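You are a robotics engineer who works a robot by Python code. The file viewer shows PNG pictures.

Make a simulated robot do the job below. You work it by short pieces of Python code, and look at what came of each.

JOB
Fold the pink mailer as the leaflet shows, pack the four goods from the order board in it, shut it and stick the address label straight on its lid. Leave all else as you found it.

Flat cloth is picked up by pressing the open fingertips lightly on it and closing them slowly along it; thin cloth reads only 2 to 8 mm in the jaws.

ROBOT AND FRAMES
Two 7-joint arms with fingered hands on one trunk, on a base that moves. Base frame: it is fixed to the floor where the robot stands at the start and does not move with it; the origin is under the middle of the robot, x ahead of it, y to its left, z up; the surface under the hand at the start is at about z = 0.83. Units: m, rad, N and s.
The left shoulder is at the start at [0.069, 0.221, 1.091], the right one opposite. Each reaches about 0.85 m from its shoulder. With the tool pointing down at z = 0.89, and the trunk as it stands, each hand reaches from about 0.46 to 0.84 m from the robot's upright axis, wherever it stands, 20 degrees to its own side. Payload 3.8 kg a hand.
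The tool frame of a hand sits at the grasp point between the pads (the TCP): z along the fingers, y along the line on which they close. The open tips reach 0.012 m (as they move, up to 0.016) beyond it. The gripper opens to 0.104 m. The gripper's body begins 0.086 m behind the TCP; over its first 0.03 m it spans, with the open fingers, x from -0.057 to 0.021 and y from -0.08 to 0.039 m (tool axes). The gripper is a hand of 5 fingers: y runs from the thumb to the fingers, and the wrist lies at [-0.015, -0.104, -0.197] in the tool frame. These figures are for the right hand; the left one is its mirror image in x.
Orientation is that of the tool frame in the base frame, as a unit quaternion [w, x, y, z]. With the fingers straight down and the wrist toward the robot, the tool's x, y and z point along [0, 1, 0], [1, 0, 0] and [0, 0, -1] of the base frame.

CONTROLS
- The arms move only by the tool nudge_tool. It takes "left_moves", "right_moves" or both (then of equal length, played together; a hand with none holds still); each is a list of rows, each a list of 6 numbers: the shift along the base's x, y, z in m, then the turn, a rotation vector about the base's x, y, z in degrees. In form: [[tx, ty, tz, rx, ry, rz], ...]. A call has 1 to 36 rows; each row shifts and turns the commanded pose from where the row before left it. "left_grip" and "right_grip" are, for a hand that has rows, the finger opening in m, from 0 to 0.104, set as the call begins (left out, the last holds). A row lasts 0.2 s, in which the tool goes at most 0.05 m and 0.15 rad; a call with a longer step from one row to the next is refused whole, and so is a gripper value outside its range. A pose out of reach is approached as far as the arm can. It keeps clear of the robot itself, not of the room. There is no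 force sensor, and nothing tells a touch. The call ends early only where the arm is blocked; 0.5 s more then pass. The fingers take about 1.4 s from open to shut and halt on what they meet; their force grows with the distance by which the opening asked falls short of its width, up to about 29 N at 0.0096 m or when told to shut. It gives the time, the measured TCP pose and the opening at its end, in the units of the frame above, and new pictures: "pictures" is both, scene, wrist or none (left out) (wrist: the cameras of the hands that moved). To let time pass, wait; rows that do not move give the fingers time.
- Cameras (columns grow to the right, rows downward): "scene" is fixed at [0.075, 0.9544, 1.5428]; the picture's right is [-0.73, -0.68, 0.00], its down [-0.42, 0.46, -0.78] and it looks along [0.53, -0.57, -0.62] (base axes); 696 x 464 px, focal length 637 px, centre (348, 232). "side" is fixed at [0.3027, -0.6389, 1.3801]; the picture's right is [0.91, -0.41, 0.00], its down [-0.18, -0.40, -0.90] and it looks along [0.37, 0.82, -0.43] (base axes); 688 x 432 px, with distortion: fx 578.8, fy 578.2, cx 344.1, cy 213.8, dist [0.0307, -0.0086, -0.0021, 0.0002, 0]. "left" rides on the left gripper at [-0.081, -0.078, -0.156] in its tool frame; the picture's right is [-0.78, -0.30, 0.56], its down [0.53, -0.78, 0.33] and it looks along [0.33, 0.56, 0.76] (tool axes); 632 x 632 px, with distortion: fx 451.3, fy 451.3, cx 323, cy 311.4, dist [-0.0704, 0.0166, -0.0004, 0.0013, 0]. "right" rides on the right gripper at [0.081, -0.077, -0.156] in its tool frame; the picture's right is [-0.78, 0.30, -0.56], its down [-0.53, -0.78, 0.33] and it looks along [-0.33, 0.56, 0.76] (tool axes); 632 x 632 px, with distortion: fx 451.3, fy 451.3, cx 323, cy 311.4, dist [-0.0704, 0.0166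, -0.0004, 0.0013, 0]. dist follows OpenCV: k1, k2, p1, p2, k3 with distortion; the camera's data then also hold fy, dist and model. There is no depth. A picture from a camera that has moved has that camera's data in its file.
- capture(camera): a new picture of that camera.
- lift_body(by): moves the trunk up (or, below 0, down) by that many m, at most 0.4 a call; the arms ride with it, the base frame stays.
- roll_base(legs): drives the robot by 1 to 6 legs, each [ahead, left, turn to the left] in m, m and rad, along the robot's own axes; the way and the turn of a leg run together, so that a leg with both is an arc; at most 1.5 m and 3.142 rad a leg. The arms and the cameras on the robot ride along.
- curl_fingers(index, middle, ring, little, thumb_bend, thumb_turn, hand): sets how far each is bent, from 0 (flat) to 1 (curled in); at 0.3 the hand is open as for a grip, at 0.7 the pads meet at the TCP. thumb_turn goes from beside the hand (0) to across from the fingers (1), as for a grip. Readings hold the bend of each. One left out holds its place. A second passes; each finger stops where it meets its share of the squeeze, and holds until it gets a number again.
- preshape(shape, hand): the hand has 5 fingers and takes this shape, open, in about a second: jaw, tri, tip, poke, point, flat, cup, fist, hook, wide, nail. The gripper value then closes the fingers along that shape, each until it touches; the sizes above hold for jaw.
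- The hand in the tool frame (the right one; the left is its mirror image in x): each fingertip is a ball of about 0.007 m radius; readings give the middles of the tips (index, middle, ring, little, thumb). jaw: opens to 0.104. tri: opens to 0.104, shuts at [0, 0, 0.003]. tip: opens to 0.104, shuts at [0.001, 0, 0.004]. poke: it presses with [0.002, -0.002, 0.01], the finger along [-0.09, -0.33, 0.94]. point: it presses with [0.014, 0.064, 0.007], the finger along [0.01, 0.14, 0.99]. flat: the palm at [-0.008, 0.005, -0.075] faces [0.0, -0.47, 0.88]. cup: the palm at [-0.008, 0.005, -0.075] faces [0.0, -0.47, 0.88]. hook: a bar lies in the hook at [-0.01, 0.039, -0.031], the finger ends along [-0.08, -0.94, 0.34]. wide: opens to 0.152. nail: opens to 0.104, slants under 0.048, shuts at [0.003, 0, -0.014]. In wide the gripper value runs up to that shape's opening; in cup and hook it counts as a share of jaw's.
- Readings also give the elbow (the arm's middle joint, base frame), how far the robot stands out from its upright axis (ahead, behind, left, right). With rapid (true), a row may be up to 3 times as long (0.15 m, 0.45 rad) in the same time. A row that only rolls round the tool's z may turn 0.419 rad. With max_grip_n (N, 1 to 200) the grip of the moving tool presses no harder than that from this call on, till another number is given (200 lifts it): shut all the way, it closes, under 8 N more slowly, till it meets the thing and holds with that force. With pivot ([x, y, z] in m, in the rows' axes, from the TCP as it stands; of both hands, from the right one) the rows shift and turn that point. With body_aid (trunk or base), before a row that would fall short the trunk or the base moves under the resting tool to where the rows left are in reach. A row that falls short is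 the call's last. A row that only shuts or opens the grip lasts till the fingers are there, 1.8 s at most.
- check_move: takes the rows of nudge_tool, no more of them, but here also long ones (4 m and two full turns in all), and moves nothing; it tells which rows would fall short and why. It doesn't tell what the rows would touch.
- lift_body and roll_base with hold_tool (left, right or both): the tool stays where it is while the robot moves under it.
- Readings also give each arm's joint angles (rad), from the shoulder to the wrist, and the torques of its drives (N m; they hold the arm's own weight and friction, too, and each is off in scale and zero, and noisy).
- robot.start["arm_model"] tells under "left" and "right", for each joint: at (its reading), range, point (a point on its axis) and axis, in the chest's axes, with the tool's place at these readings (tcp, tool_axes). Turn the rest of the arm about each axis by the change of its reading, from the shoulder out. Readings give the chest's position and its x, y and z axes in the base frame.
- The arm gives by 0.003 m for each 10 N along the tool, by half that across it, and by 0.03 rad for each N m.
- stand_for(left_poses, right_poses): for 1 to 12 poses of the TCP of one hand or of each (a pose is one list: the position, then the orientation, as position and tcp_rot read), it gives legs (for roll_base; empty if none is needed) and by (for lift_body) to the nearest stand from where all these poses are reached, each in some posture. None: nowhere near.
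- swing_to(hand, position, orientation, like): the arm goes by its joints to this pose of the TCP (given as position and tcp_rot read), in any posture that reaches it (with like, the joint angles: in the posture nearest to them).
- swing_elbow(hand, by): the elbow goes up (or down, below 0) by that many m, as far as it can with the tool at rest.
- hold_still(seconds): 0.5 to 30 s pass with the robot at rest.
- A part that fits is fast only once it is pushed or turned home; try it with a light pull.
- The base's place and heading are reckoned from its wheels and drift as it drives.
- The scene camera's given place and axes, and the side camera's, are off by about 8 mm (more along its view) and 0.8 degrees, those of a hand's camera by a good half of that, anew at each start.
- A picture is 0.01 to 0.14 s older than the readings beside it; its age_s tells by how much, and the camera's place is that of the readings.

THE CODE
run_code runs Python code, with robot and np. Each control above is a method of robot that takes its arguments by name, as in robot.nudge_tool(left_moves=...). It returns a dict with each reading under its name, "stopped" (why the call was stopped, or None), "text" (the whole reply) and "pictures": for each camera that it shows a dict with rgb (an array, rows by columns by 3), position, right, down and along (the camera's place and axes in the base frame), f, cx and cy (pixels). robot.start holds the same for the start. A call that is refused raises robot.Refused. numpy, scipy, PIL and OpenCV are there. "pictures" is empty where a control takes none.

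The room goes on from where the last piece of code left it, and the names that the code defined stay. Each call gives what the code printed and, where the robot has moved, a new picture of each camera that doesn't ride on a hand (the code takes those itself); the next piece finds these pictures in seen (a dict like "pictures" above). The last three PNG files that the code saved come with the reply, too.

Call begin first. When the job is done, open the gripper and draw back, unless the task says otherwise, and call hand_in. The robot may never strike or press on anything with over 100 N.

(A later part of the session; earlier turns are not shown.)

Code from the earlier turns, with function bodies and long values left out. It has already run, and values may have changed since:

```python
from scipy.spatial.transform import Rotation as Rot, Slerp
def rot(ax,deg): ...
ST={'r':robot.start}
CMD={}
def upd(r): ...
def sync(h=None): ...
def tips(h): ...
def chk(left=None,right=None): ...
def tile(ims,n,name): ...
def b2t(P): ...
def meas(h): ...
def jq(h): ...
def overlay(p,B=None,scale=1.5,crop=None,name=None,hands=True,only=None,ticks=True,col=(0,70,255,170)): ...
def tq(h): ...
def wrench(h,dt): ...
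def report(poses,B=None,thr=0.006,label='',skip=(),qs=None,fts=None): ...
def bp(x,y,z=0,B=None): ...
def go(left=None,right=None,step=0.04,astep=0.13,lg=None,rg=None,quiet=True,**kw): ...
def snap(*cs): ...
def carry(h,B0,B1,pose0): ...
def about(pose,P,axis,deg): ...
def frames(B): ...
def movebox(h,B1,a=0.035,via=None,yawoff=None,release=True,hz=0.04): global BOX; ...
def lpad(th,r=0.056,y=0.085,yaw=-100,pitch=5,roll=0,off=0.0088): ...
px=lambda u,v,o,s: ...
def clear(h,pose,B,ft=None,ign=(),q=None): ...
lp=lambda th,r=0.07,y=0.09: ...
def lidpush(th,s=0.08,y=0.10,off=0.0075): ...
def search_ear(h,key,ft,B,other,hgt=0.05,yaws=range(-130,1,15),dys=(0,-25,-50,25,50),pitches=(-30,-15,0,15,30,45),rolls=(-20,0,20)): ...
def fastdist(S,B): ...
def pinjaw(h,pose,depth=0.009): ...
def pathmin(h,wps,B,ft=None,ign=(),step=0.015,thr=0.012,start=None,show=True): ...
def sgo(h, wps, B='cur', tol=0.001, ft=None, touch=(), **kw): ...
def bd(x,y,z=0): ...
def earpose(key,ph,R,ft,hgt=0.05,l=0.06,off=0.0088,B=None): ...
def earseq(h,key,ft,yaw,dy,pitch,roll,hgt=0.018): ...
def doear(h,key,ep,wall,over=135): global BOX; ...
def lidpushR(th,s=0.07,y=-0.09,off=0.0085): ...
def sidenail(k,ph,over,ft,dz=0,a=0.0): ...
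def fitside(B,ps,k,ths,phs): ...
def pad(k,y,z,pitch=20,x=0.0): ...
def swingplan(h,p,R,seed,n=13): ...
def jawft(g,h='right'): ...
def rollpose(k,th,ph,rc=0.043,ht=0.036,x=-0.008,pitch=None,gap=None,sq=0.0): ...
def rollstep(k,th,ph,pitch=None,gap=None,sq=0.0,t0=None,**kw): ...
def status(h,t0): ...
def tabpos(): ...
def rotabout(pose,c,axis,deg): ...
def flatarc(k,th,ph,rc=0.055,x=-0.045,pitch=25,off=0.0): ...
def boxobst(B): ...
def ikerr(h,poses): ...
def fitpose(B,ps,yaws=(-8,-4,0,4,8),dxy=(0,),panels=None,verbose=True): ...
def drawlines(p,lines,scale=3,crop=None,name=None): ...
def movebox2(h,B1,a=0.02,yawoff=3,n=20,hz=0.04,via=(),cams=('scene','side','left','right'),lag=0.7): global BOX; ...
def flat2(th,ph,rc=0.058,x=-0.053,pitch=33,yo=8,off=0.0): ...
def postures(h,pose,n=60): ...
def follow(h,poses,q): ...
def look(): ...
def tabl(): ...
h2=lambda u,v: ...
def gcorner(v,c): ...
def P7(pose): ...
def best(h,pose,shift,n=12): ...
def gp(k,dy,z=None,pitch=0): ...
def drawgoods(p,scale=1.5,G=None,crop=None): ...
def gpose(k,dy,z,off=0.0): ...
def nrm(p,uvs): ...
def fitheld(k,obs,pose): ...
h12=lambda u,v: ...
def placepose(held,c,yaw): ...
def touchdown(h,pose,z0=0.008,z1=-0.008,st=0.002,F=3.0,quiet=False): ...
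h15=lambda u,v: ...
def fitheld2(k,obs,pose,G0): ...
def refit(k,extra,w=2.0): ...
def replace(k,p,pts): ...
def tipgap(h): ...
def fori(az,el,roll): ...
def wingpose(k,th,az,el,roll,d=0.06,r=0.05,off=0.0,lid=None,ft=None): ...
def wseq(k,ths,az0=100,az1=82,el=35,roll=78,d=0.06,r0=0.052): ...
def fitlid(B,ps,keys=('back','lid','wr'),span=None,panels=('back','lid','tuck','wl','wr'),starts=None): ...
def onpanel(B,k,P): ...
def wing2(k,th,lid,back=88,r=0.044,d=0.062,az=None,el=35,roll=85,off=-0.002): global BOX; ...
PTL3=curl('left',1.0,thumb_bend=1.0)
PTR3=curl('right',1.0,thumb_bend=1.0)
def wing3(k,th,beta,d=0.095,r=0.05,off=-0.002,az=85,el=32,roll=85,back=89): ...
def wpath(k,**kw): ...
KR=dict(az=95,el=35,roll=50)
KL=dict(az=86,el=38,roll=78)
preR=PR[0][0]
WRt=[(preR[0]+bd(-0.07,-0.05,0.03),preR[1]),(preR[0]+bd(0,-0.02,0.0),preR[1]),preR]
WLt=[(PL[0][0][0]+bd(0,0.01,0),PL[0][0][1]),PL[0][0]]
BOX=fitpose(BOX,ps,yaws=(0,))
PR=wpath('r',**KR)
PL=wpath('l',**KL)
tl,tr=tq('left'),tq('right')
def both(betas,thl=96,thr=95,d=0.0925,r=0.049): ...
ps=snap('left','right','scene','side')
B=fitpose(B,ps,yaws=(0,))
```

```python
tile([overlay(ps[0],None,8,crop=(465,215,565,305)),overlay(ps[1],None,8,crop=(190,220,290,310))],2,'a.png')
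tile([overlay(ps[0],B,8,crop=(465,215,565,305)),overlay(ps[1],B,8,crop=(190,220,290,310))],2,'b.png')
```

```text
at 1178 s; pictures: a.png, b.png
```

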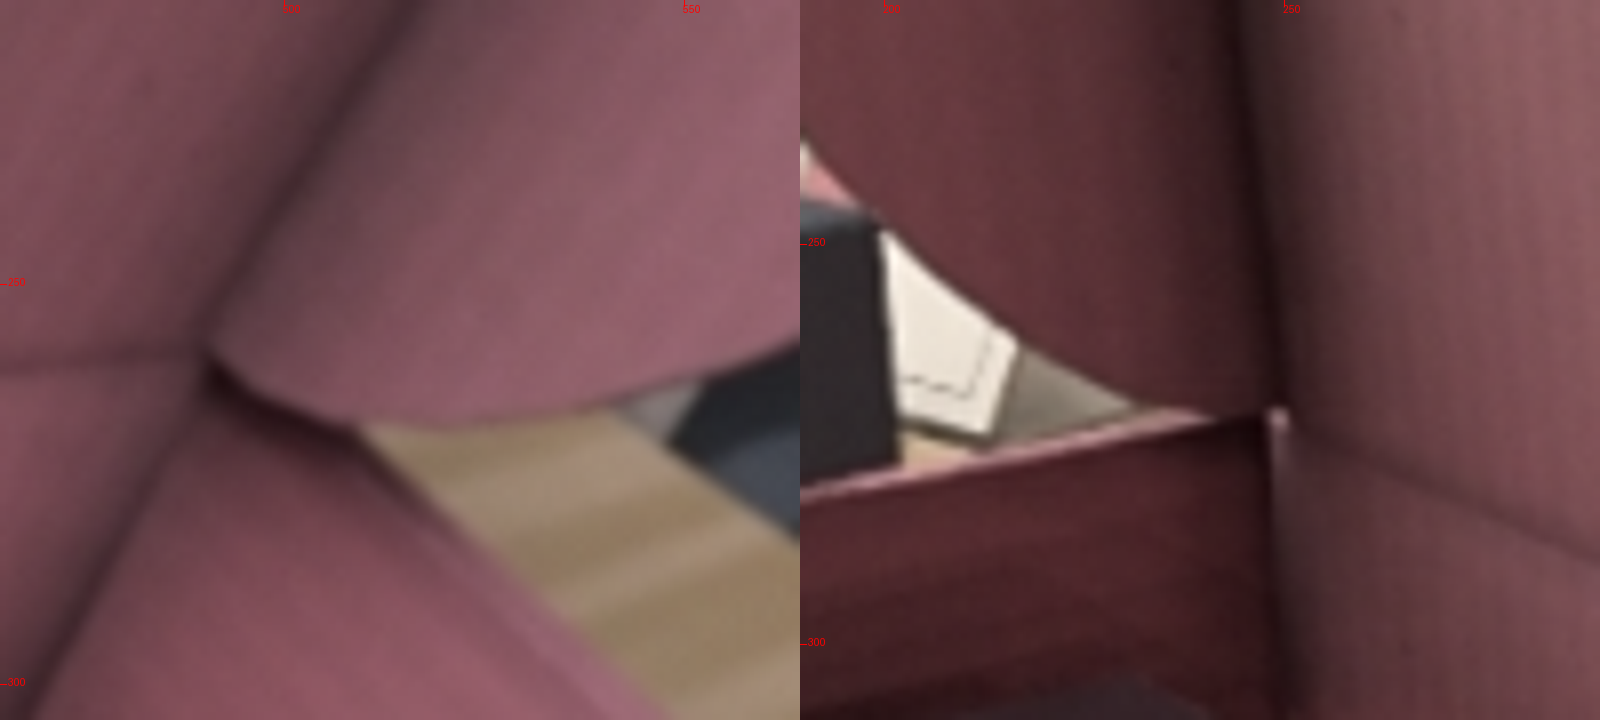

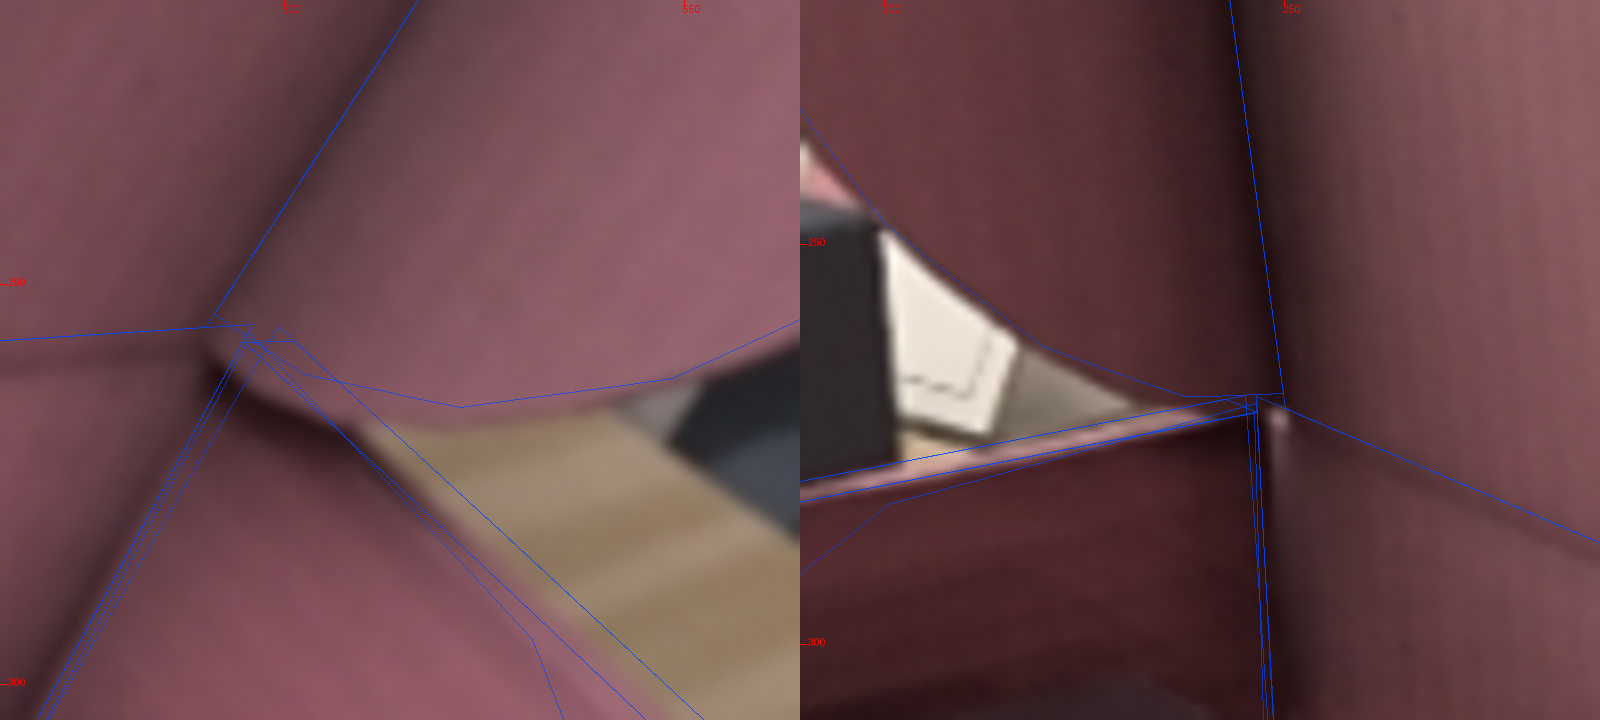

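```python
for bb in ([72,77],[82,87]):
    both(bb)
    ps=snap('left','right','scene','side'); B=fitlid(dict(B,wl=95,wr=95),ps,keys=('back','lid','wl','wr'),starts=[{'lid':3},{'lid':-5}])
    print(onpanel(B,'wl',tips('left')[0]),onpanel(B,'wr',tips('right')[0]))
tile([overlay(ps[0],None,6,crop=(230,200,360,320)),overlay(ps[1],None,6,crop=(290,200,420,320))],2,'a.png')
```

```text
[-2.3  4.2  1.3] [-2.4 -4.3  0.9]
{'back': 88.7, 'lid': -2.4, 'wl': 95.7, 'wr': 96.1} 34.9
[ 0.0729  0.0735 -0.0091] [ 0.0721  0.0738 -0.0087]
[-3.6  4.5  1.2] [-1.6 -2.4  0. ]
{'back': 89.9, 'lid': -5.1, 'wl': 95.8, 'wr': 97.8} 32.6
[ 0.0839  0.06   -0.0071] [ 0.0819  0.0609 -0.0087]
at 1180 s; pictures: scene, side, a.png
```

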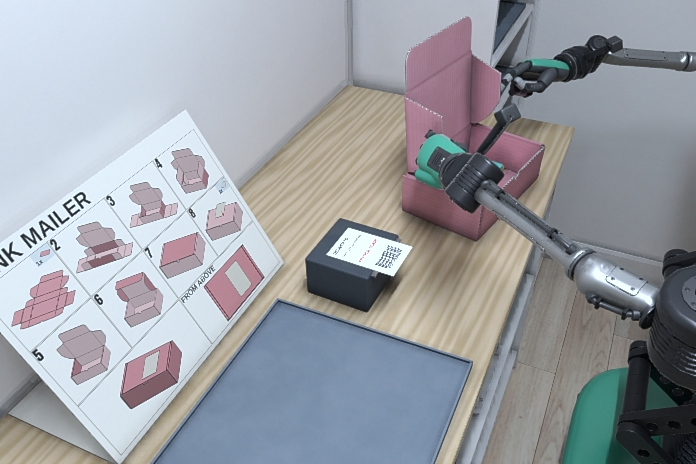

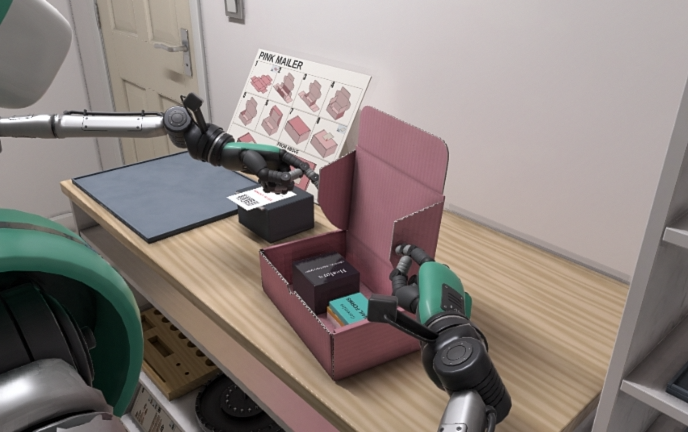

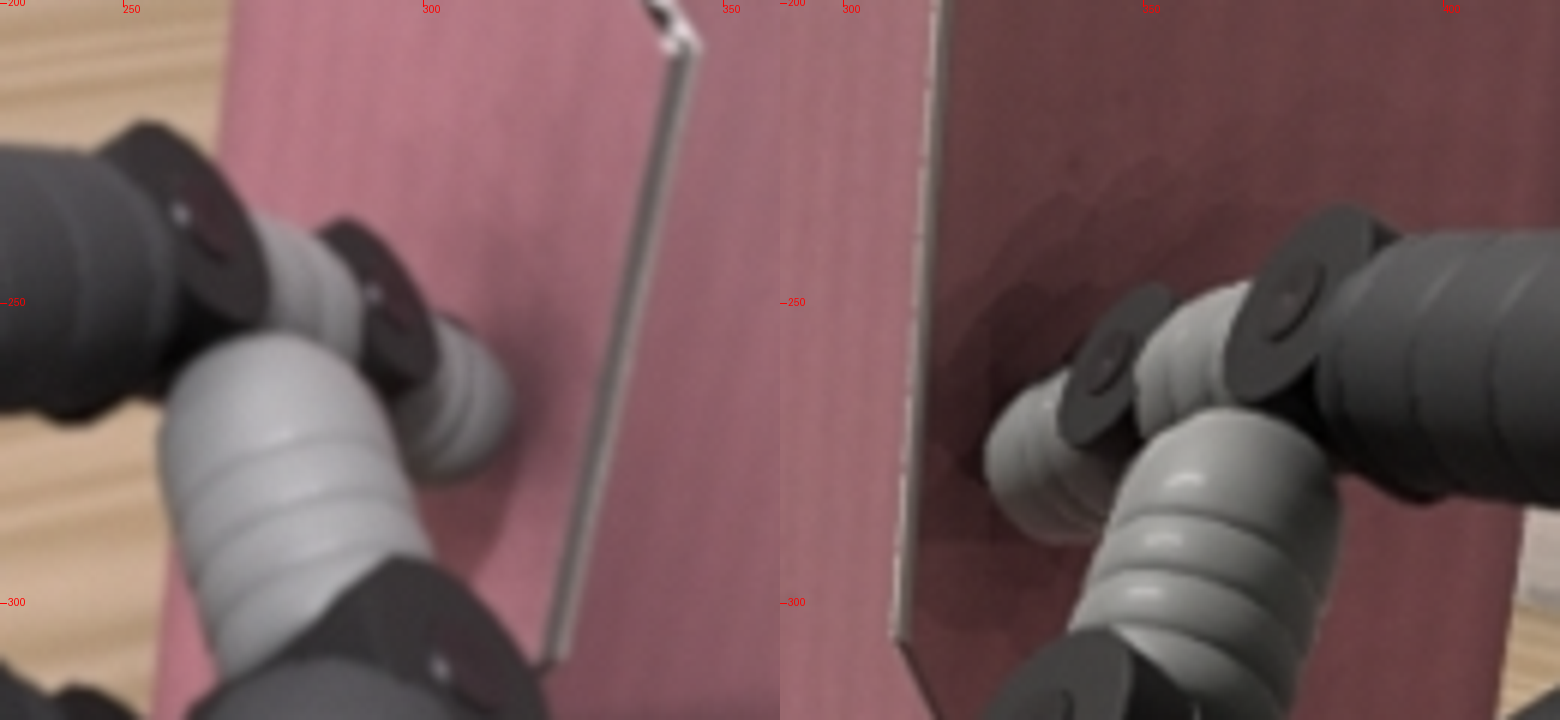

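```python
go(left=[wing3('l',th,89,r=0.05,**KL)[0] for th in(85,72,60)]+[wing3('l',55,89,r=0.052,off=0.015,**KL)[0]],right=[wing3('r',th,89,r=0.05,**KR)[0] for th in(85,72,60)]+[wing3('r',55,89,r=0.052,off=0.015,**KR)[0]],step=0.006)
ps=snap('left','right','scene','side'); BOX=fitlid(dict(BOX,wl=62,wr=62),ps,keys=('back','lid','wl','wr'),starts=[{'lid':0},{'lid':-3}]); BOX=fitpose(BOX,ps,yaws=(0,))
def wing4(k,th,beta,gam,az=45,d=0.095,r=0.05,off=-0.002,back=89):
    sg=1 if k=='l' else -1; B=dict(BOX,back=back,lid=180-back-beta,**{'w'+k:th}); ft=PTL3 if k=='l' else PTR3
    P=frames(B)['w'+k].P(d,r,-0.009-off); R=Rot.from_rotvec(np.radians(gam)*bd(0,1,0)).as_matrix()@fori(-sg*az,0,-sg*90)
    return (P-R@ft[0],R),B
def wpath4(k,az,g0,g1):
    return [wing4(k,58,89,g0,az,r=0.052,off=0.012)]+[wing4(k,th,89,g0,az,r=r_) for th,r_ in[(62,0.052),(78,0.05),(96,0.048)]]+[wing4(k,96,b,g0+(g1-g0)*(89-b)/49,az,r=0.048) for b in(75,60,50,40)]
for k,h,ft in(('r','right',PTR3),('l','left',PTL3)):
  for az,g0,g1 in [(45,20,55),(50,35,60),(55,45,65),(45,50,70),(55,20,50)]:
    Pp=wpath4(k,az,g0,g1); m=(1,)
    for pose,B in Pp:
        c=clear(h,pose,B,ft,ign=[('w'+k,('indextip','index')),('*',('indextip',))]); kk=min(c,key=lambda a:c[a][0])
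        if c[kk][0]<m[0]: m=(round(float(c[kk][0]),4),kk,str(c[kk][1]))
    pp=[(mm,q) for mm,q in postures(h,Pp[0][0],10) if q[5]<0]
    print(k,az,g0,g1,m,[(round(float(mm),2),)+tuple(float(x) for x in follow(h,[p for p,_ in Pp],q)[:2]) for mm,q in pp[:2]],chk(**{h:[p for p,_ in Pp]}).split('\n')[0][:120])
```

```text
{'back': 91.4, 'lid': -1.9, 'wl': 66.8, 'wr': 69.0} 29.6
pose 0.5754 0.0264 -13.45 [np.float64(88.5)]
r 45 20 55 (0.0033, 'wr', 'thumbtip') [] right hand would fall short: row 10 (row 10: the arm would meet the robot's body; short by 0.003 m and 0.035 rad; anothe
r 50 35 60 (-0.0004, 'tuck', 'thumb') [(0.04, 0.0, 0.03), (0.03, 0.0, 0.03)] every row is in reach
r 55 45 65 (0.0024, 'tuck', 'thumb') [(0.11, 0.0, 0.03), (0.04, 0.036, 0.03)] every row is in reach
r 45 50 70 (-0.01, 'tuck', 'thumb') [(0.06, 0.0, 0.03)] every row is in reach
r 55 20 50 (0.0113, 'wr', 'thumbtip') [] right hand would fall short: row 3, 4, 5, 6, 7, 8, 9, 10 (row 3: joint 4 at its end (1 is at the shoulder); short by 0.0
l 45 20 55 (0.003, 'wl', 'thumbtip') [(0.28, 0.0, 0.16), (0.28, 0.0, 0.16)] every row is in reach
l 50 35 60 (-0.0012, 'tuck', 'thumb') [(0.38, 0.0, 0.2), (0.05, 0.0, 0.04)] every row is in reach
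l 55 45 65 (0.0017, 'tuck', 'thumb') [(0.52, 0.0, 0.4)] every row is in reach
l 45 50 70 (-0.0093, 'tuck', 'thumb') [(0.53, 0.0, 0.42), (0.53, 0.0, 0.44)] every row is in reach
l 55 20 50 (0.0109, 'wl', 'thumbtip') [(0.35, 0.0, 0.2), (0.35, 0.0, 0.2)] every row is in reach
at 1183 s; pictures: scene, side
```

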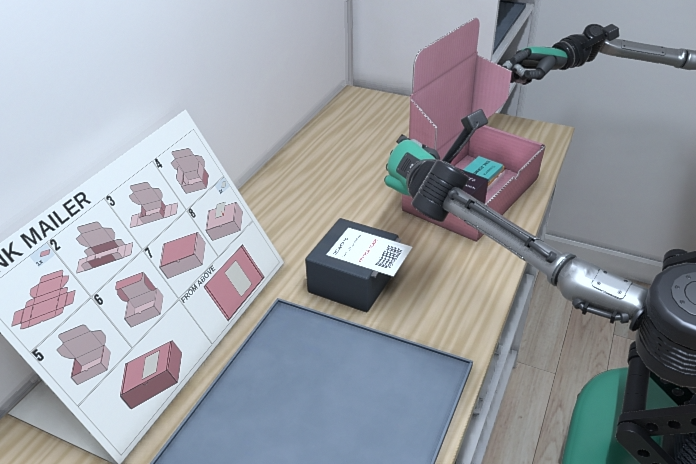

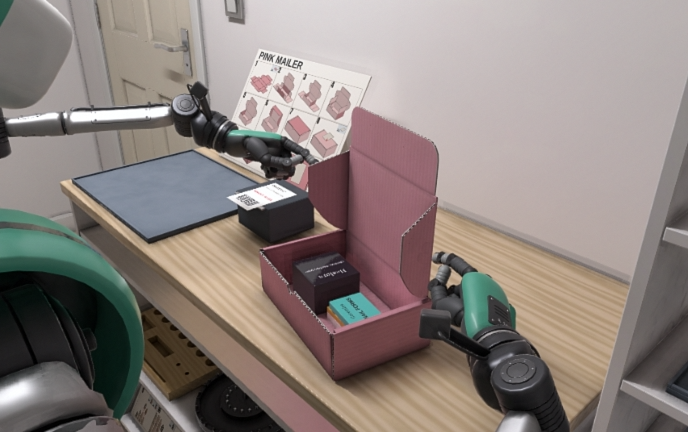

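```python
BOX=dict(BOX,back=89.5,lid=0,wl=66,wr=66)
pl_,Rl=CMD['left']; pr_,Rr=CMD['right']
go(left=[(pl_+bd(-0.04,0.03,0.03),Rl)],right=[(pr_+bd(-0.03,-0.035,0.03),Rr)],step=0.02)
def basepose():
    x,y,hd=ST['r']['robot x, y, heading']; p=b2t([x,y,0]); return p[:2],np.degrees(hd-0.317)
def driveto(P,hd,hold=None):
    p,h0=basepose(); dth=np.radians(hd-h0); d=(rot('z',-h0)@np.r_[np.array(P)-p,0])[:2]
    kw={} if hold is None else dict(hold_tool=hold)
    legs=[[float(d[0]),float(d[1]),0.0]]+([[0,0,float(dth)]] if abs(dth)>0.01 else [])
    r=upd(robot.roll_base(legs=legs,**kw)); sync(); print(r['stopped'],basepose(),meas('left')[0],meas('right')[0],jq('left'),jq('right'))
print(meas('left')[0],meas('right')[0])
driveto(bp(-0.585,0,0)[:2],BOX['yaw'],'both')
ps=snap('left','right','scene','side'); Bl=fitpose(BOX,ps[:2],yaws=(0,)); Bf=fitpose(BOX,ps[2:],yaws=(0,))
```

```text
[0.5707 0.2395 1.0175] [ 0.5064 -0.1934  0.9931]
None (array([0.01  , 0.1613]), np.float64(-13.922874421679005)) [0.5722 0.239  1.0173] [ 0.5053 -0.1934  0.9938] [ 1.408  1.468 -1.274  1.969  2.147 -0.483  0.307] [ 0.796  0.871 -0.351  1.372  2.241 -1.169 -0.559]
pose 0.5731 0.0254 -13.47 [np.float64(50.2)]
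pose 0.5743 0.0286 -12.54 [np.float64(45.0)]
at 1189 s; pictures: scene, side
```

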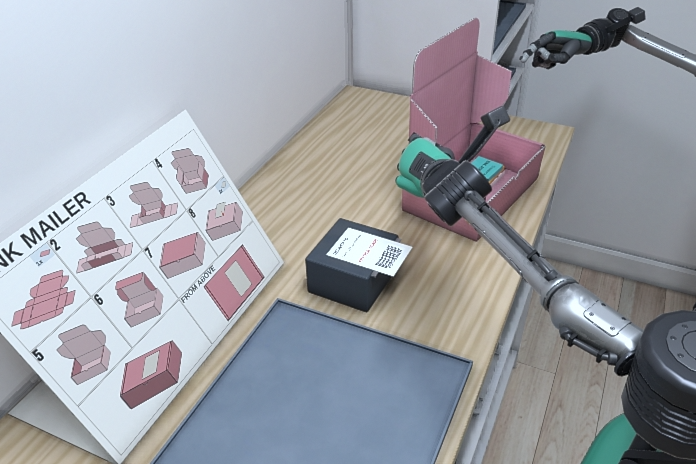

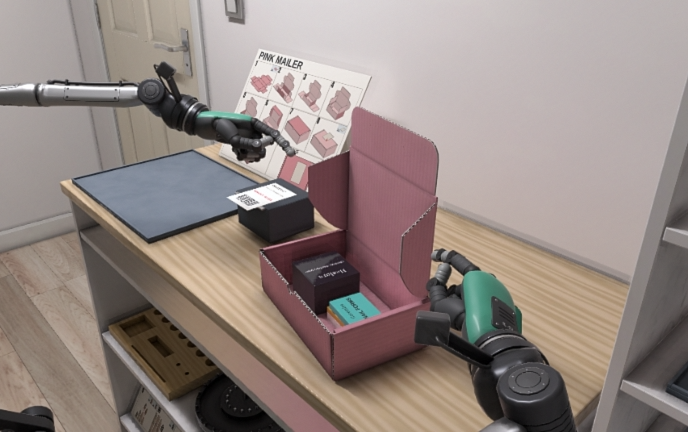

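```python
BOX=dict(Bl,yaw=-13.2,y=0.026)
AZ,GA,GB_=53,24,52
PR=wpath4('r',AZ,GA,GB_); PL=wpath4('l',AZ,GA,GB_)
for (pr_,B),(pl_,B2) in zip(PR,PL): report({'right':pr_,'left':pl_},dict(B,wl=B2['wl']),fts={'right':PTR3,'left':PTL3},thr=0.014)
WRt=[(PR[0][0][0]+bd(-0.01,-0.03,0.0),PR[0][0][1]),PR[0][0]]; WLt=[(PL[0][0][0]+bd(-0.01,0.03,0.0),PL[0][0][1]),PL[0][0]]
t=chk(right=WRt+[p for p,_ in PR],left=WLt+[p for p,_ in PL]); print(t.split('\n')[0]); assert 'every' in t
sgo('right',WRt,ft=PTR3,step=0.02); sgo('left',WLt,ft=PTL3,step=0.02)
ps=snap('left','right','scene','side'); B=fitpose(BOX,ps[:2],yaws=(0,)); B=fitlid(B,ps[:2],keys=('back','lid','wl','wr'))
tile([overlay(p,B,1.0) for p in ps[:2]],2,'a.png'); print(jq('left'),jq('right'))
```

```text
R/wr:indextip 14 | left IK 0.049 | L-R 286 (middle,middle)
 R/wr:index 3,indextip -0 | left IK 0.052 | L/wl:index 3,indextip -0 | L-R 256 (middle,middle)
 R/wr:index 4,indextip 0 | left IK 0.054 | L/wl:index 5,indextip 0 | L-R 230 (middle,middle)
 right IK 0.055 | R/wr:index 6,indextip 0 | left IK 0.057 | L/wl:index 6,indextip 0 | L-R 199 (middle,middle)
 R/wr:index 5,indextip 0 | left IK 0.080 | L/wl:index 6,indextip -0 | L-R 199 (middle,middle)
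 R/wr:index 5,indextip -0,thumbtip 13 | L/wl:index 6,indextip 0,thumbtip 13 | L-R 199 (middle,middle)
 R/wr:index 5,indextip 0,thumbtip 12 | left IK 0.120 | L/wl:index 5,indextip 0,middle 14,thumbtip 11 | L-R 199 (middle,middle)
 R/wr:index 5,indextip 0,thumb 12,thumbtip 10 | left IK 0.149 | L/tuck:thumb 13 | L/wl:index 5,indextip -0,middle 14,thumb 12,thumbtip 9 | L-R 199 (middle,middle)
every row is in reach
pose 0.5708 0.0247 -12.76 [np.float64(21.0)]
{'back': 90.1, 'lid': -1.0, 'wl': 72.4, 'wr': 65.8} 10.7
[ 1.29   1.171 -1.23   2.222  0.422 -0.838  2.801] [ 0.726  0.948 -0.593  2.204  0.49  -0.942  2.393]
at 1195 s; pictures: scene, side, a.png
```

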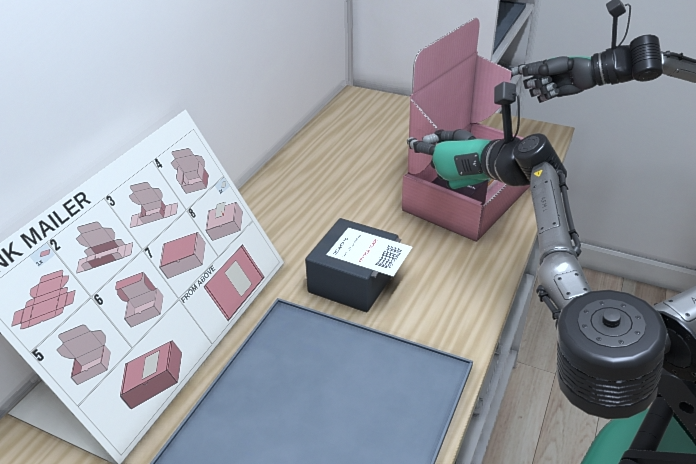

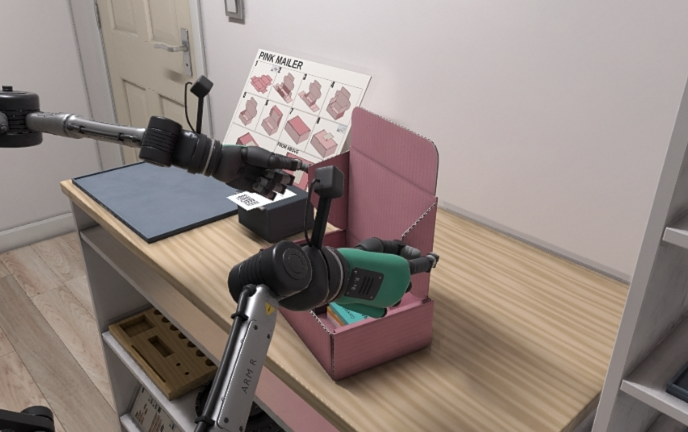

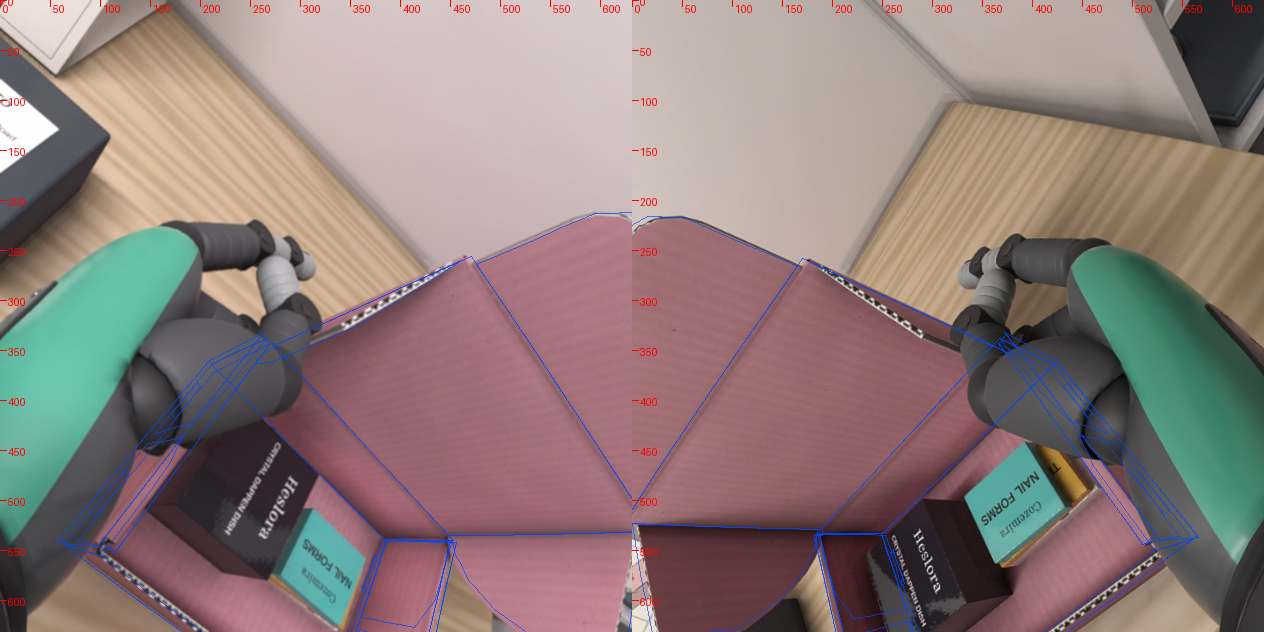

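```python
BOX=dict(BOX,x=0.572,y=0.0255,yaw=-13.0)
PR=wpath4('r',AZ,GA,GB_); PL=wpath4('l',AZ,GA,GB_)
t=chk(right=[p for p,_ in PR],left=[p for p,_ in PL]); print(t.split('\n')[0]); assert 'every' in t
tl,tr=tq('left'),tq('right')
go(left=[p for p,_ in PL[1:4]],right=[p for p,_ in PR[1:4]],step=0.004)
def both(betas,thl=96,thr=96,d=0.094,r=0.047):
    g=lambda b:GA+(GB_-GA)*(89-b)/49
    go(left=[wing4('l',thl,b,g(b),AZ,d=d,r=r)[0] for b in betas],right=[wing4('r',thr,b,g(b),AZ,d=d,r=r)[0] for b in betas],step=0.005,astep=0.05)
    print(np.round(wrench('left',tq('left')-tl),1),np.round(wrench('right',tq('right')-tr),1))
def state(B,lids,keys=('lid','wl','wr')):
    ps=snap('left','right','scene','side'); B=fitlid(B,ps,keys=keys,starts=[{'lid':l} for l in lids])
    print(onpanel(B,'wl',tips('left')[0]),onpanel(B,'wr',tips('right')[0])); return B,ps
B,ps=state(dict(BOX,wl=95,wr=95),[1,5])
both([83,77]); B,ps=state(B,[5,13])
tile([overlay(p,B,1.0) for p in ps[:2]],2,'a.png')
```

```text
every row is in reach
{'lid': 1.3, 'wl': 96.0, 'wr': 91.5} 28.5
[ 0.095   0.0448 -0.0078] [ 0.096   0.0484 -0.006 ]
[-0.1  4.4  1.8] [-4.5 -3.9  1.3]
{'lid': 8.3, 'wl': 95.6, 'wr': 91.7} 31.2
[ 0.0899  0.0521 -0.0082] [ 0.0906  0.055  -0.0048]
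at 1199 s; pictures: scene, side, a.png
```

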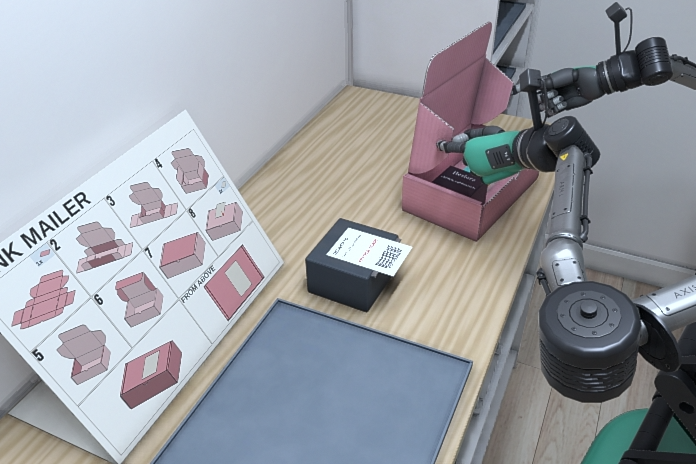

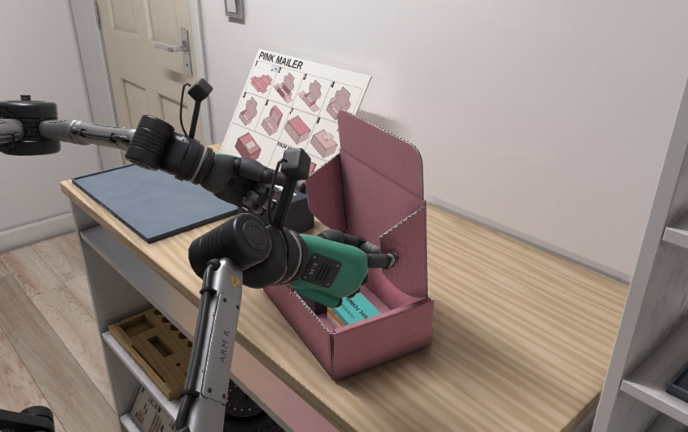

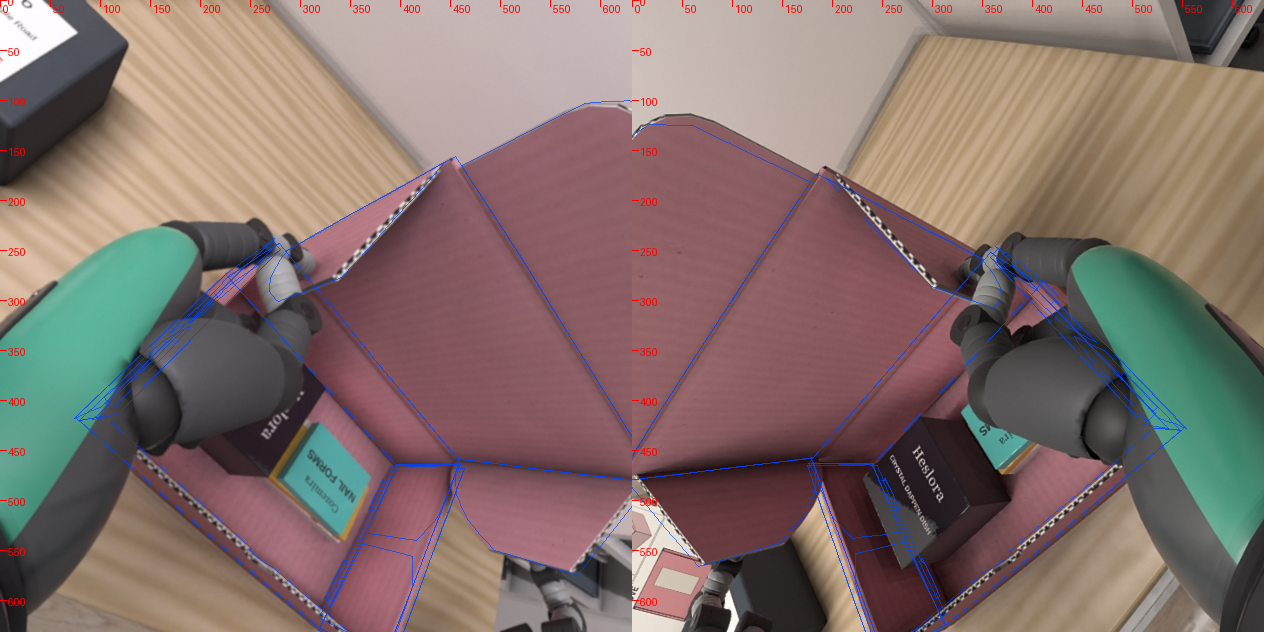

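```python
both([72]); B,ps=state(B,[9,14])
tile([overlay(ps[0],None,5,crop=(230,200,390,340)),overlay(ps[1],None,5,crop=(260,200,420,340))],2,'a.png')
```

```text
[0.7 3.4 1.5] [-7.6 -5.4  1.4]
{'lid': 8.3, 'wl': 95.7, 'wr': 91.1} 31.5
[ 0.0844  0.0608 -0.0091] [ 0.0858  0.0622 -0.0052]
at 1200 s; pictures: scene, side, a.png
```

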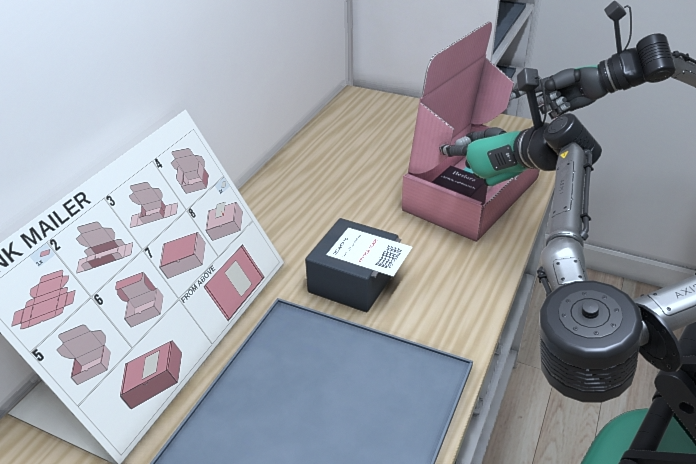

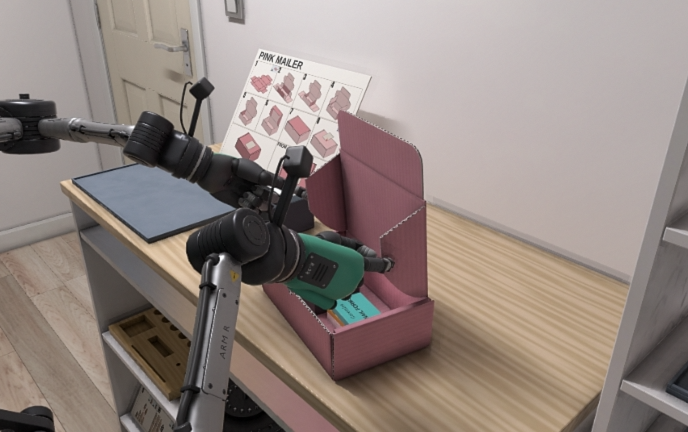

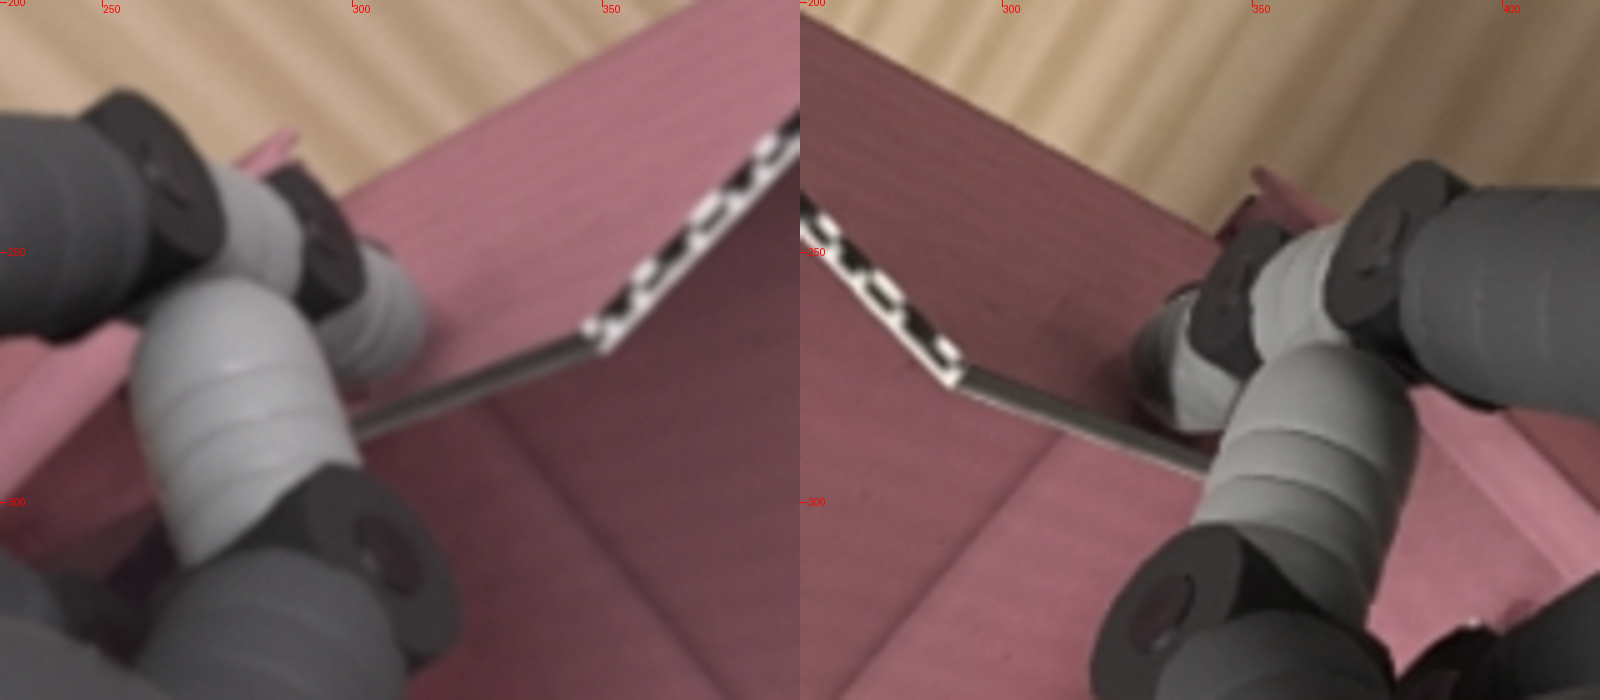

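```python
for bb,ls in (([78,83],[0,3]),([88,93],[-9,-4])):
    both(bb); B,ps=state(B,ls,keys=('back','lid','wl','wr'))
```

```text
[-1.   5.6  1.1] [-2.4 -3.   0.6]
{'back': 86.6, 'lid': 1.7, 'wl': 95.0, 'wr': 94.2} 28.9
[ 0.0852  0.0629 -0.0089] [ 0.0873  0.064  -0.0092]
[-1.2  5.7  0.5] [-4.1 -4.   0.2]
{'back': 90.8, 'lid': -7.6, 'wl': 94.9, 'wr': 92.6} 28.4
[ 0.0918  0.0506 -0.0082] [ 0.0903  0.0507 -0.0063]
at 1203 s; pictures: scene, side
```

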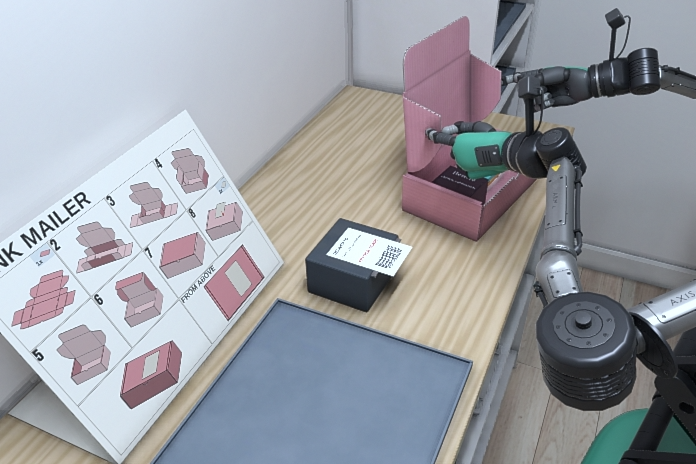

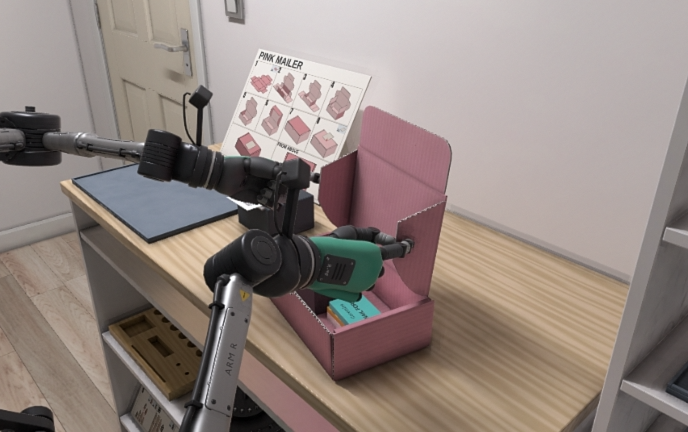

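```python
go(left=[wing4('l',th,90,GA,AZ,r=0.05)[0] for th in(85,72,62)]+[wing4('l',60,90,GA,AZ,r=0.05,off=0.012)[0]],right=[wing4('r',th,90,GA,AZ,r=0.05)[0] for th in(85,72,62)]+[wing4('r',60,90,GA,AZ,r=0.05,off=0.012)[0]],step=0.006)
ps=snap('left','right','scene','side'); B=fitlid(dict(BOX,wl=66,wr=66),ps,keys=('back','lid','wl','wr'),starts=[{'lid':0},{'lid':-3}]); B=fitpose(B,ps[:2],yaws=(0,))
BOX=dict(B,back=89.5,lid=B['back']+B['lid']-89.5)
AZ,GA,GB_=64,18,48; DD,RR_=0.122,0.018
b0=180-BOX['back']-BOX['lid']; print(b0)
def w5(k,th,b,off=-0.002,r=None,d=None): return wing4(k,th,b,GA+(GB_-GA)*(89-b)/49,AZ,d=d or DD,r=r or RR_,off=off,back=89.5)
def path5(k): return [w5(k,64,b0,0.014,r=0.021),w5(k,66,b0,r=0.021),w5(k,80,b0,-0.004,r=0.02),w5(k,94,b0,-0.007)]+[w5(k,94,b,-0.007) for b in(75,60,50,40,32)]
PR=path5('r'); PL=path5('l')
for (pr_,B),(pl_,B2) in zip(PR,PL): report({'right':pr_,'left':pl_},dict(B,wl=B2['wl']),fts={'right':PTR3,'left':PTL3},thr=0.014)
t=chk(right=[p for p,_ in PR],left=[p for p,_ in PL]); print(t.split('\n')[0])
```

```text
{'back': 89.3, 'lid': 0.2, 'wl': 67.1, 'wr': 71.9} 25.1
pose 0.5712 0.0216 -11.85 [np.float64(18.4)]
90.53401235744987
 R/wr:middle 5,ring 12 | L/wl:middle 5,ring 11 | L-R 276 (indextip,indextip)
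 R/wr:index 4,indextip 0,middle -3,ring 9,thumb 8,thumbtip 5 | L/wl:index 4,indextip -0,middle -3,ring 8,thumb 8,thumbtip 6 | L-R 246 (indextip,indextip)
 R/lid:indextip 14 | R/wr:index 3,indextip -2,middle 3,ring 12,thumbtip 12 | L/lid:indextip 14 | L/wl:index 3,indextip -2,middle 2,ring 11,thumbtip 12 | L-R 233 (indextip,indextip)
 R/lid:indextip 11 | R/wr:index 1,indextip -5,middle 11 | L/lid:indextip 11 | L/wl:index 1,indextip -5,middle 11 | L-R 217 (indextip,indextip)
 R/lid:indextip 11 | R/wr:index 1,indextip -5,middle 13 | L/lid:indextip 11 | L/wl:index 1,indextip -5,middle 13 | L-R 217 (indextip,indextip)
 R/lid:index 14,indextip 11 | R/wr:index 1,indextip -5 | L/lid:index 14,indextip 11 | L/wl:index 1,indextip -5 | L-R 217 (indextip,indextip)
 R/lid:index 13,indextip 11 | R/wr:index 1,indextip -5 | L/lid:index 13,indextip 11 | L/wl:index 1,indextip -5 | L-R 217 (indextip,indextip)
 R/lid:index 12,indextip 11 | R/wr:index 1,indextip -5 | L/lid:index 12,indextip 11 | L/wl:index 1,indextip -5 | L-R 217 (indextip,indextip)
 R/lid:index 11,indextip 11,thumbtip 13 | R/tuck:middle 9 | R/wr:index 1,indextip -5 | L/lid:index 11,indextip 11,thumbtip 13 | L/tuck:middle 9 | L/wl:index 1,indextip -5 | L-R 217 (indextip,indextip)
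every row is in reach
at 1205 s; pictures: scene, side
```

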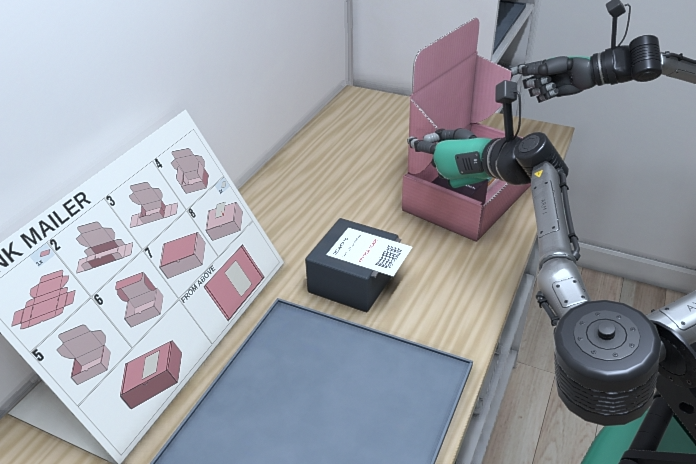

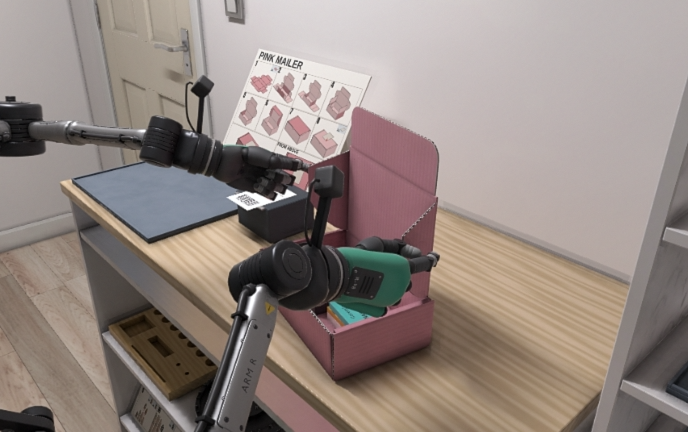

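```python
BOX=dict(BOX,x=0.572,y=0.0243,yaw=-12.6)
AZ=76
PR=path5('r'); PL=path5('l')
for (pr_,B),(pl_,B2) in list(zip(PR,PL))[:4]: report({'right':pr_,'left':pl_},dict(B,wl=B2['wl']),fts={'right':PTR3,'left':PTL3},thr=0.010)
WRt=[(PR[0][0][0]+bd(-0.02,-0.03,-0.005),PR[0][0][1]),PR[0][0]]; WLt=[(PL[0][0][0]+bd(-0.02,0.03,-0.005),PL[0][0][1]),PL[0][0]]
t=chk(right=WRt+[p for p,_ in PR],left=WLt+[p for p,_ in PL]); print(t.split('\n')[0]); assert 'every' in t
sgo('right',WRt,ft=PTR3,step=0.015); sgo('left',WLt,ft=PTL3,step=0.015)
tl,tr=tq('left'),tq('right')
go(left=[p for p,_ in PL[1:3]]+[w5('l',94,b0,-0.003)[0]],right=[p for p,_ in PR[1:3]]+[w5('r',94,b0,-0.003)[0]],step=0.003)
print(np.round(wrench('left',tq('left')-tl),1),np.round(wrench('right',tq('right')-tr),1))
B,ps=state(dict(BOX,wl=85,wr=85),[0,4])
tile([overlay(p,B,1.0) for p in ps[:2]],2,'a.png')
```

```text
L-R 276 (indextip,indextip)
 R/wr:index 5,indextip 0,middle 2 | L/wl:index 5,indextip -0,middle 2 | L-R 246 (indextip,indextip)
 R/wr:index 4,indextip -2 | L/wl:index 4,indextip -2 | L-R 233 (indextip,indextip)
 R/wr:index 2,indextip -5 | L/wl:index 2,indextip -5 | L-R 217 (indextip,indextip)
every row is in reach
[-1.3  6.2  0.2] [-2.9 -3.8  0.1]
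{'lid': -0.5, 'wl': 89.8, 'wr': 87.4} 26.7
[ 0.1224  0.0177 -0.0068] [ 0.1212  0.0185 -0.0075]
at 1211 s; pictures: scene, side, a.png
```

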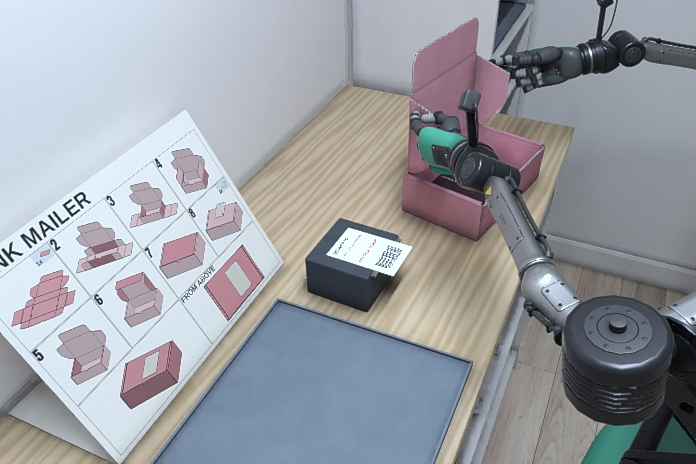

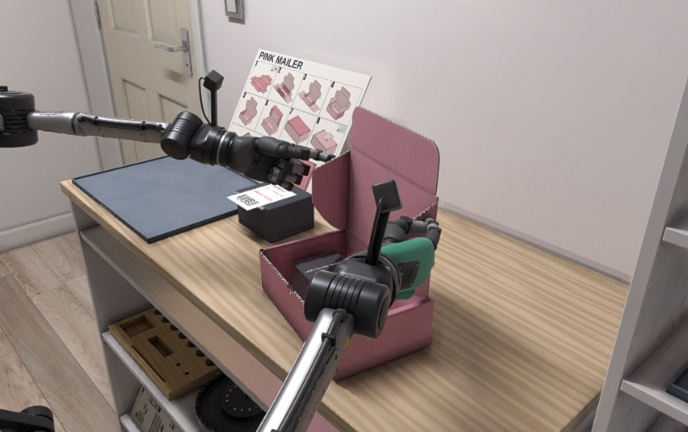

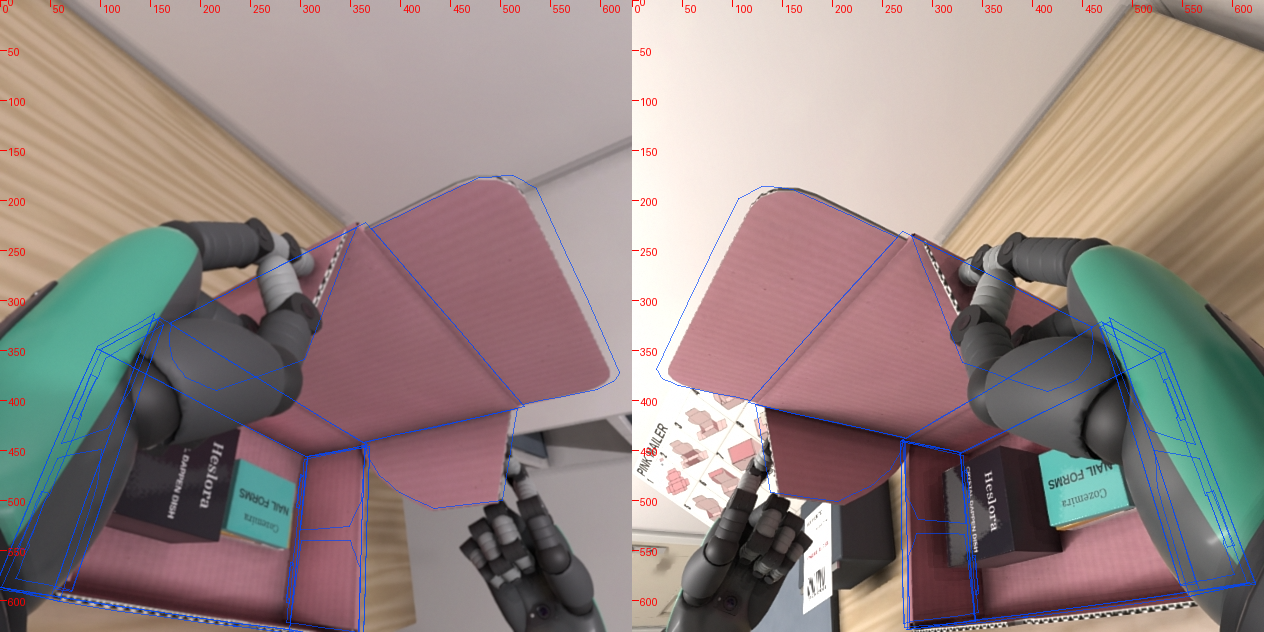

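```python
OFFL,OFFR=-0.005,-0.0055
def both(betas):
    go(left=[w5('l',94,b,OFFL)[0] for b in betas],right=[w5('r',94,b,OFFR)[0] for b in betas],step=0.005,astep=0.05)
    print(np.round(wrench('left',tq('left')-tl),1),np.round(wrench('right',tq('right')-tr),1))
both([b0]); B,ps=state(dict(B,wl=94,wr=94),[0])
both([84,78]); B,ps=state(B,[7,12])
```

```text
[-2.   7.8  0.4] [-2.9 -4.7  0.6]
{'lid': -0.6, 'wl': 90.1, 'wr': 98.0} 26.2
[ 0.123   0.0166 -0.0056] [ 0.1227  0.0164 -0.0077]
[-0.5  6.9  1.9] [-1.5 -3.1  2.2]
{'lid': 11.5, 'wl': 92.1, 'wr': 99.1} 28.3
[ 0.1226  0.0167 -0.0062] [ 0.1217  0.0182 -0.0094]
at 1214 s; pictures: scene, side
```

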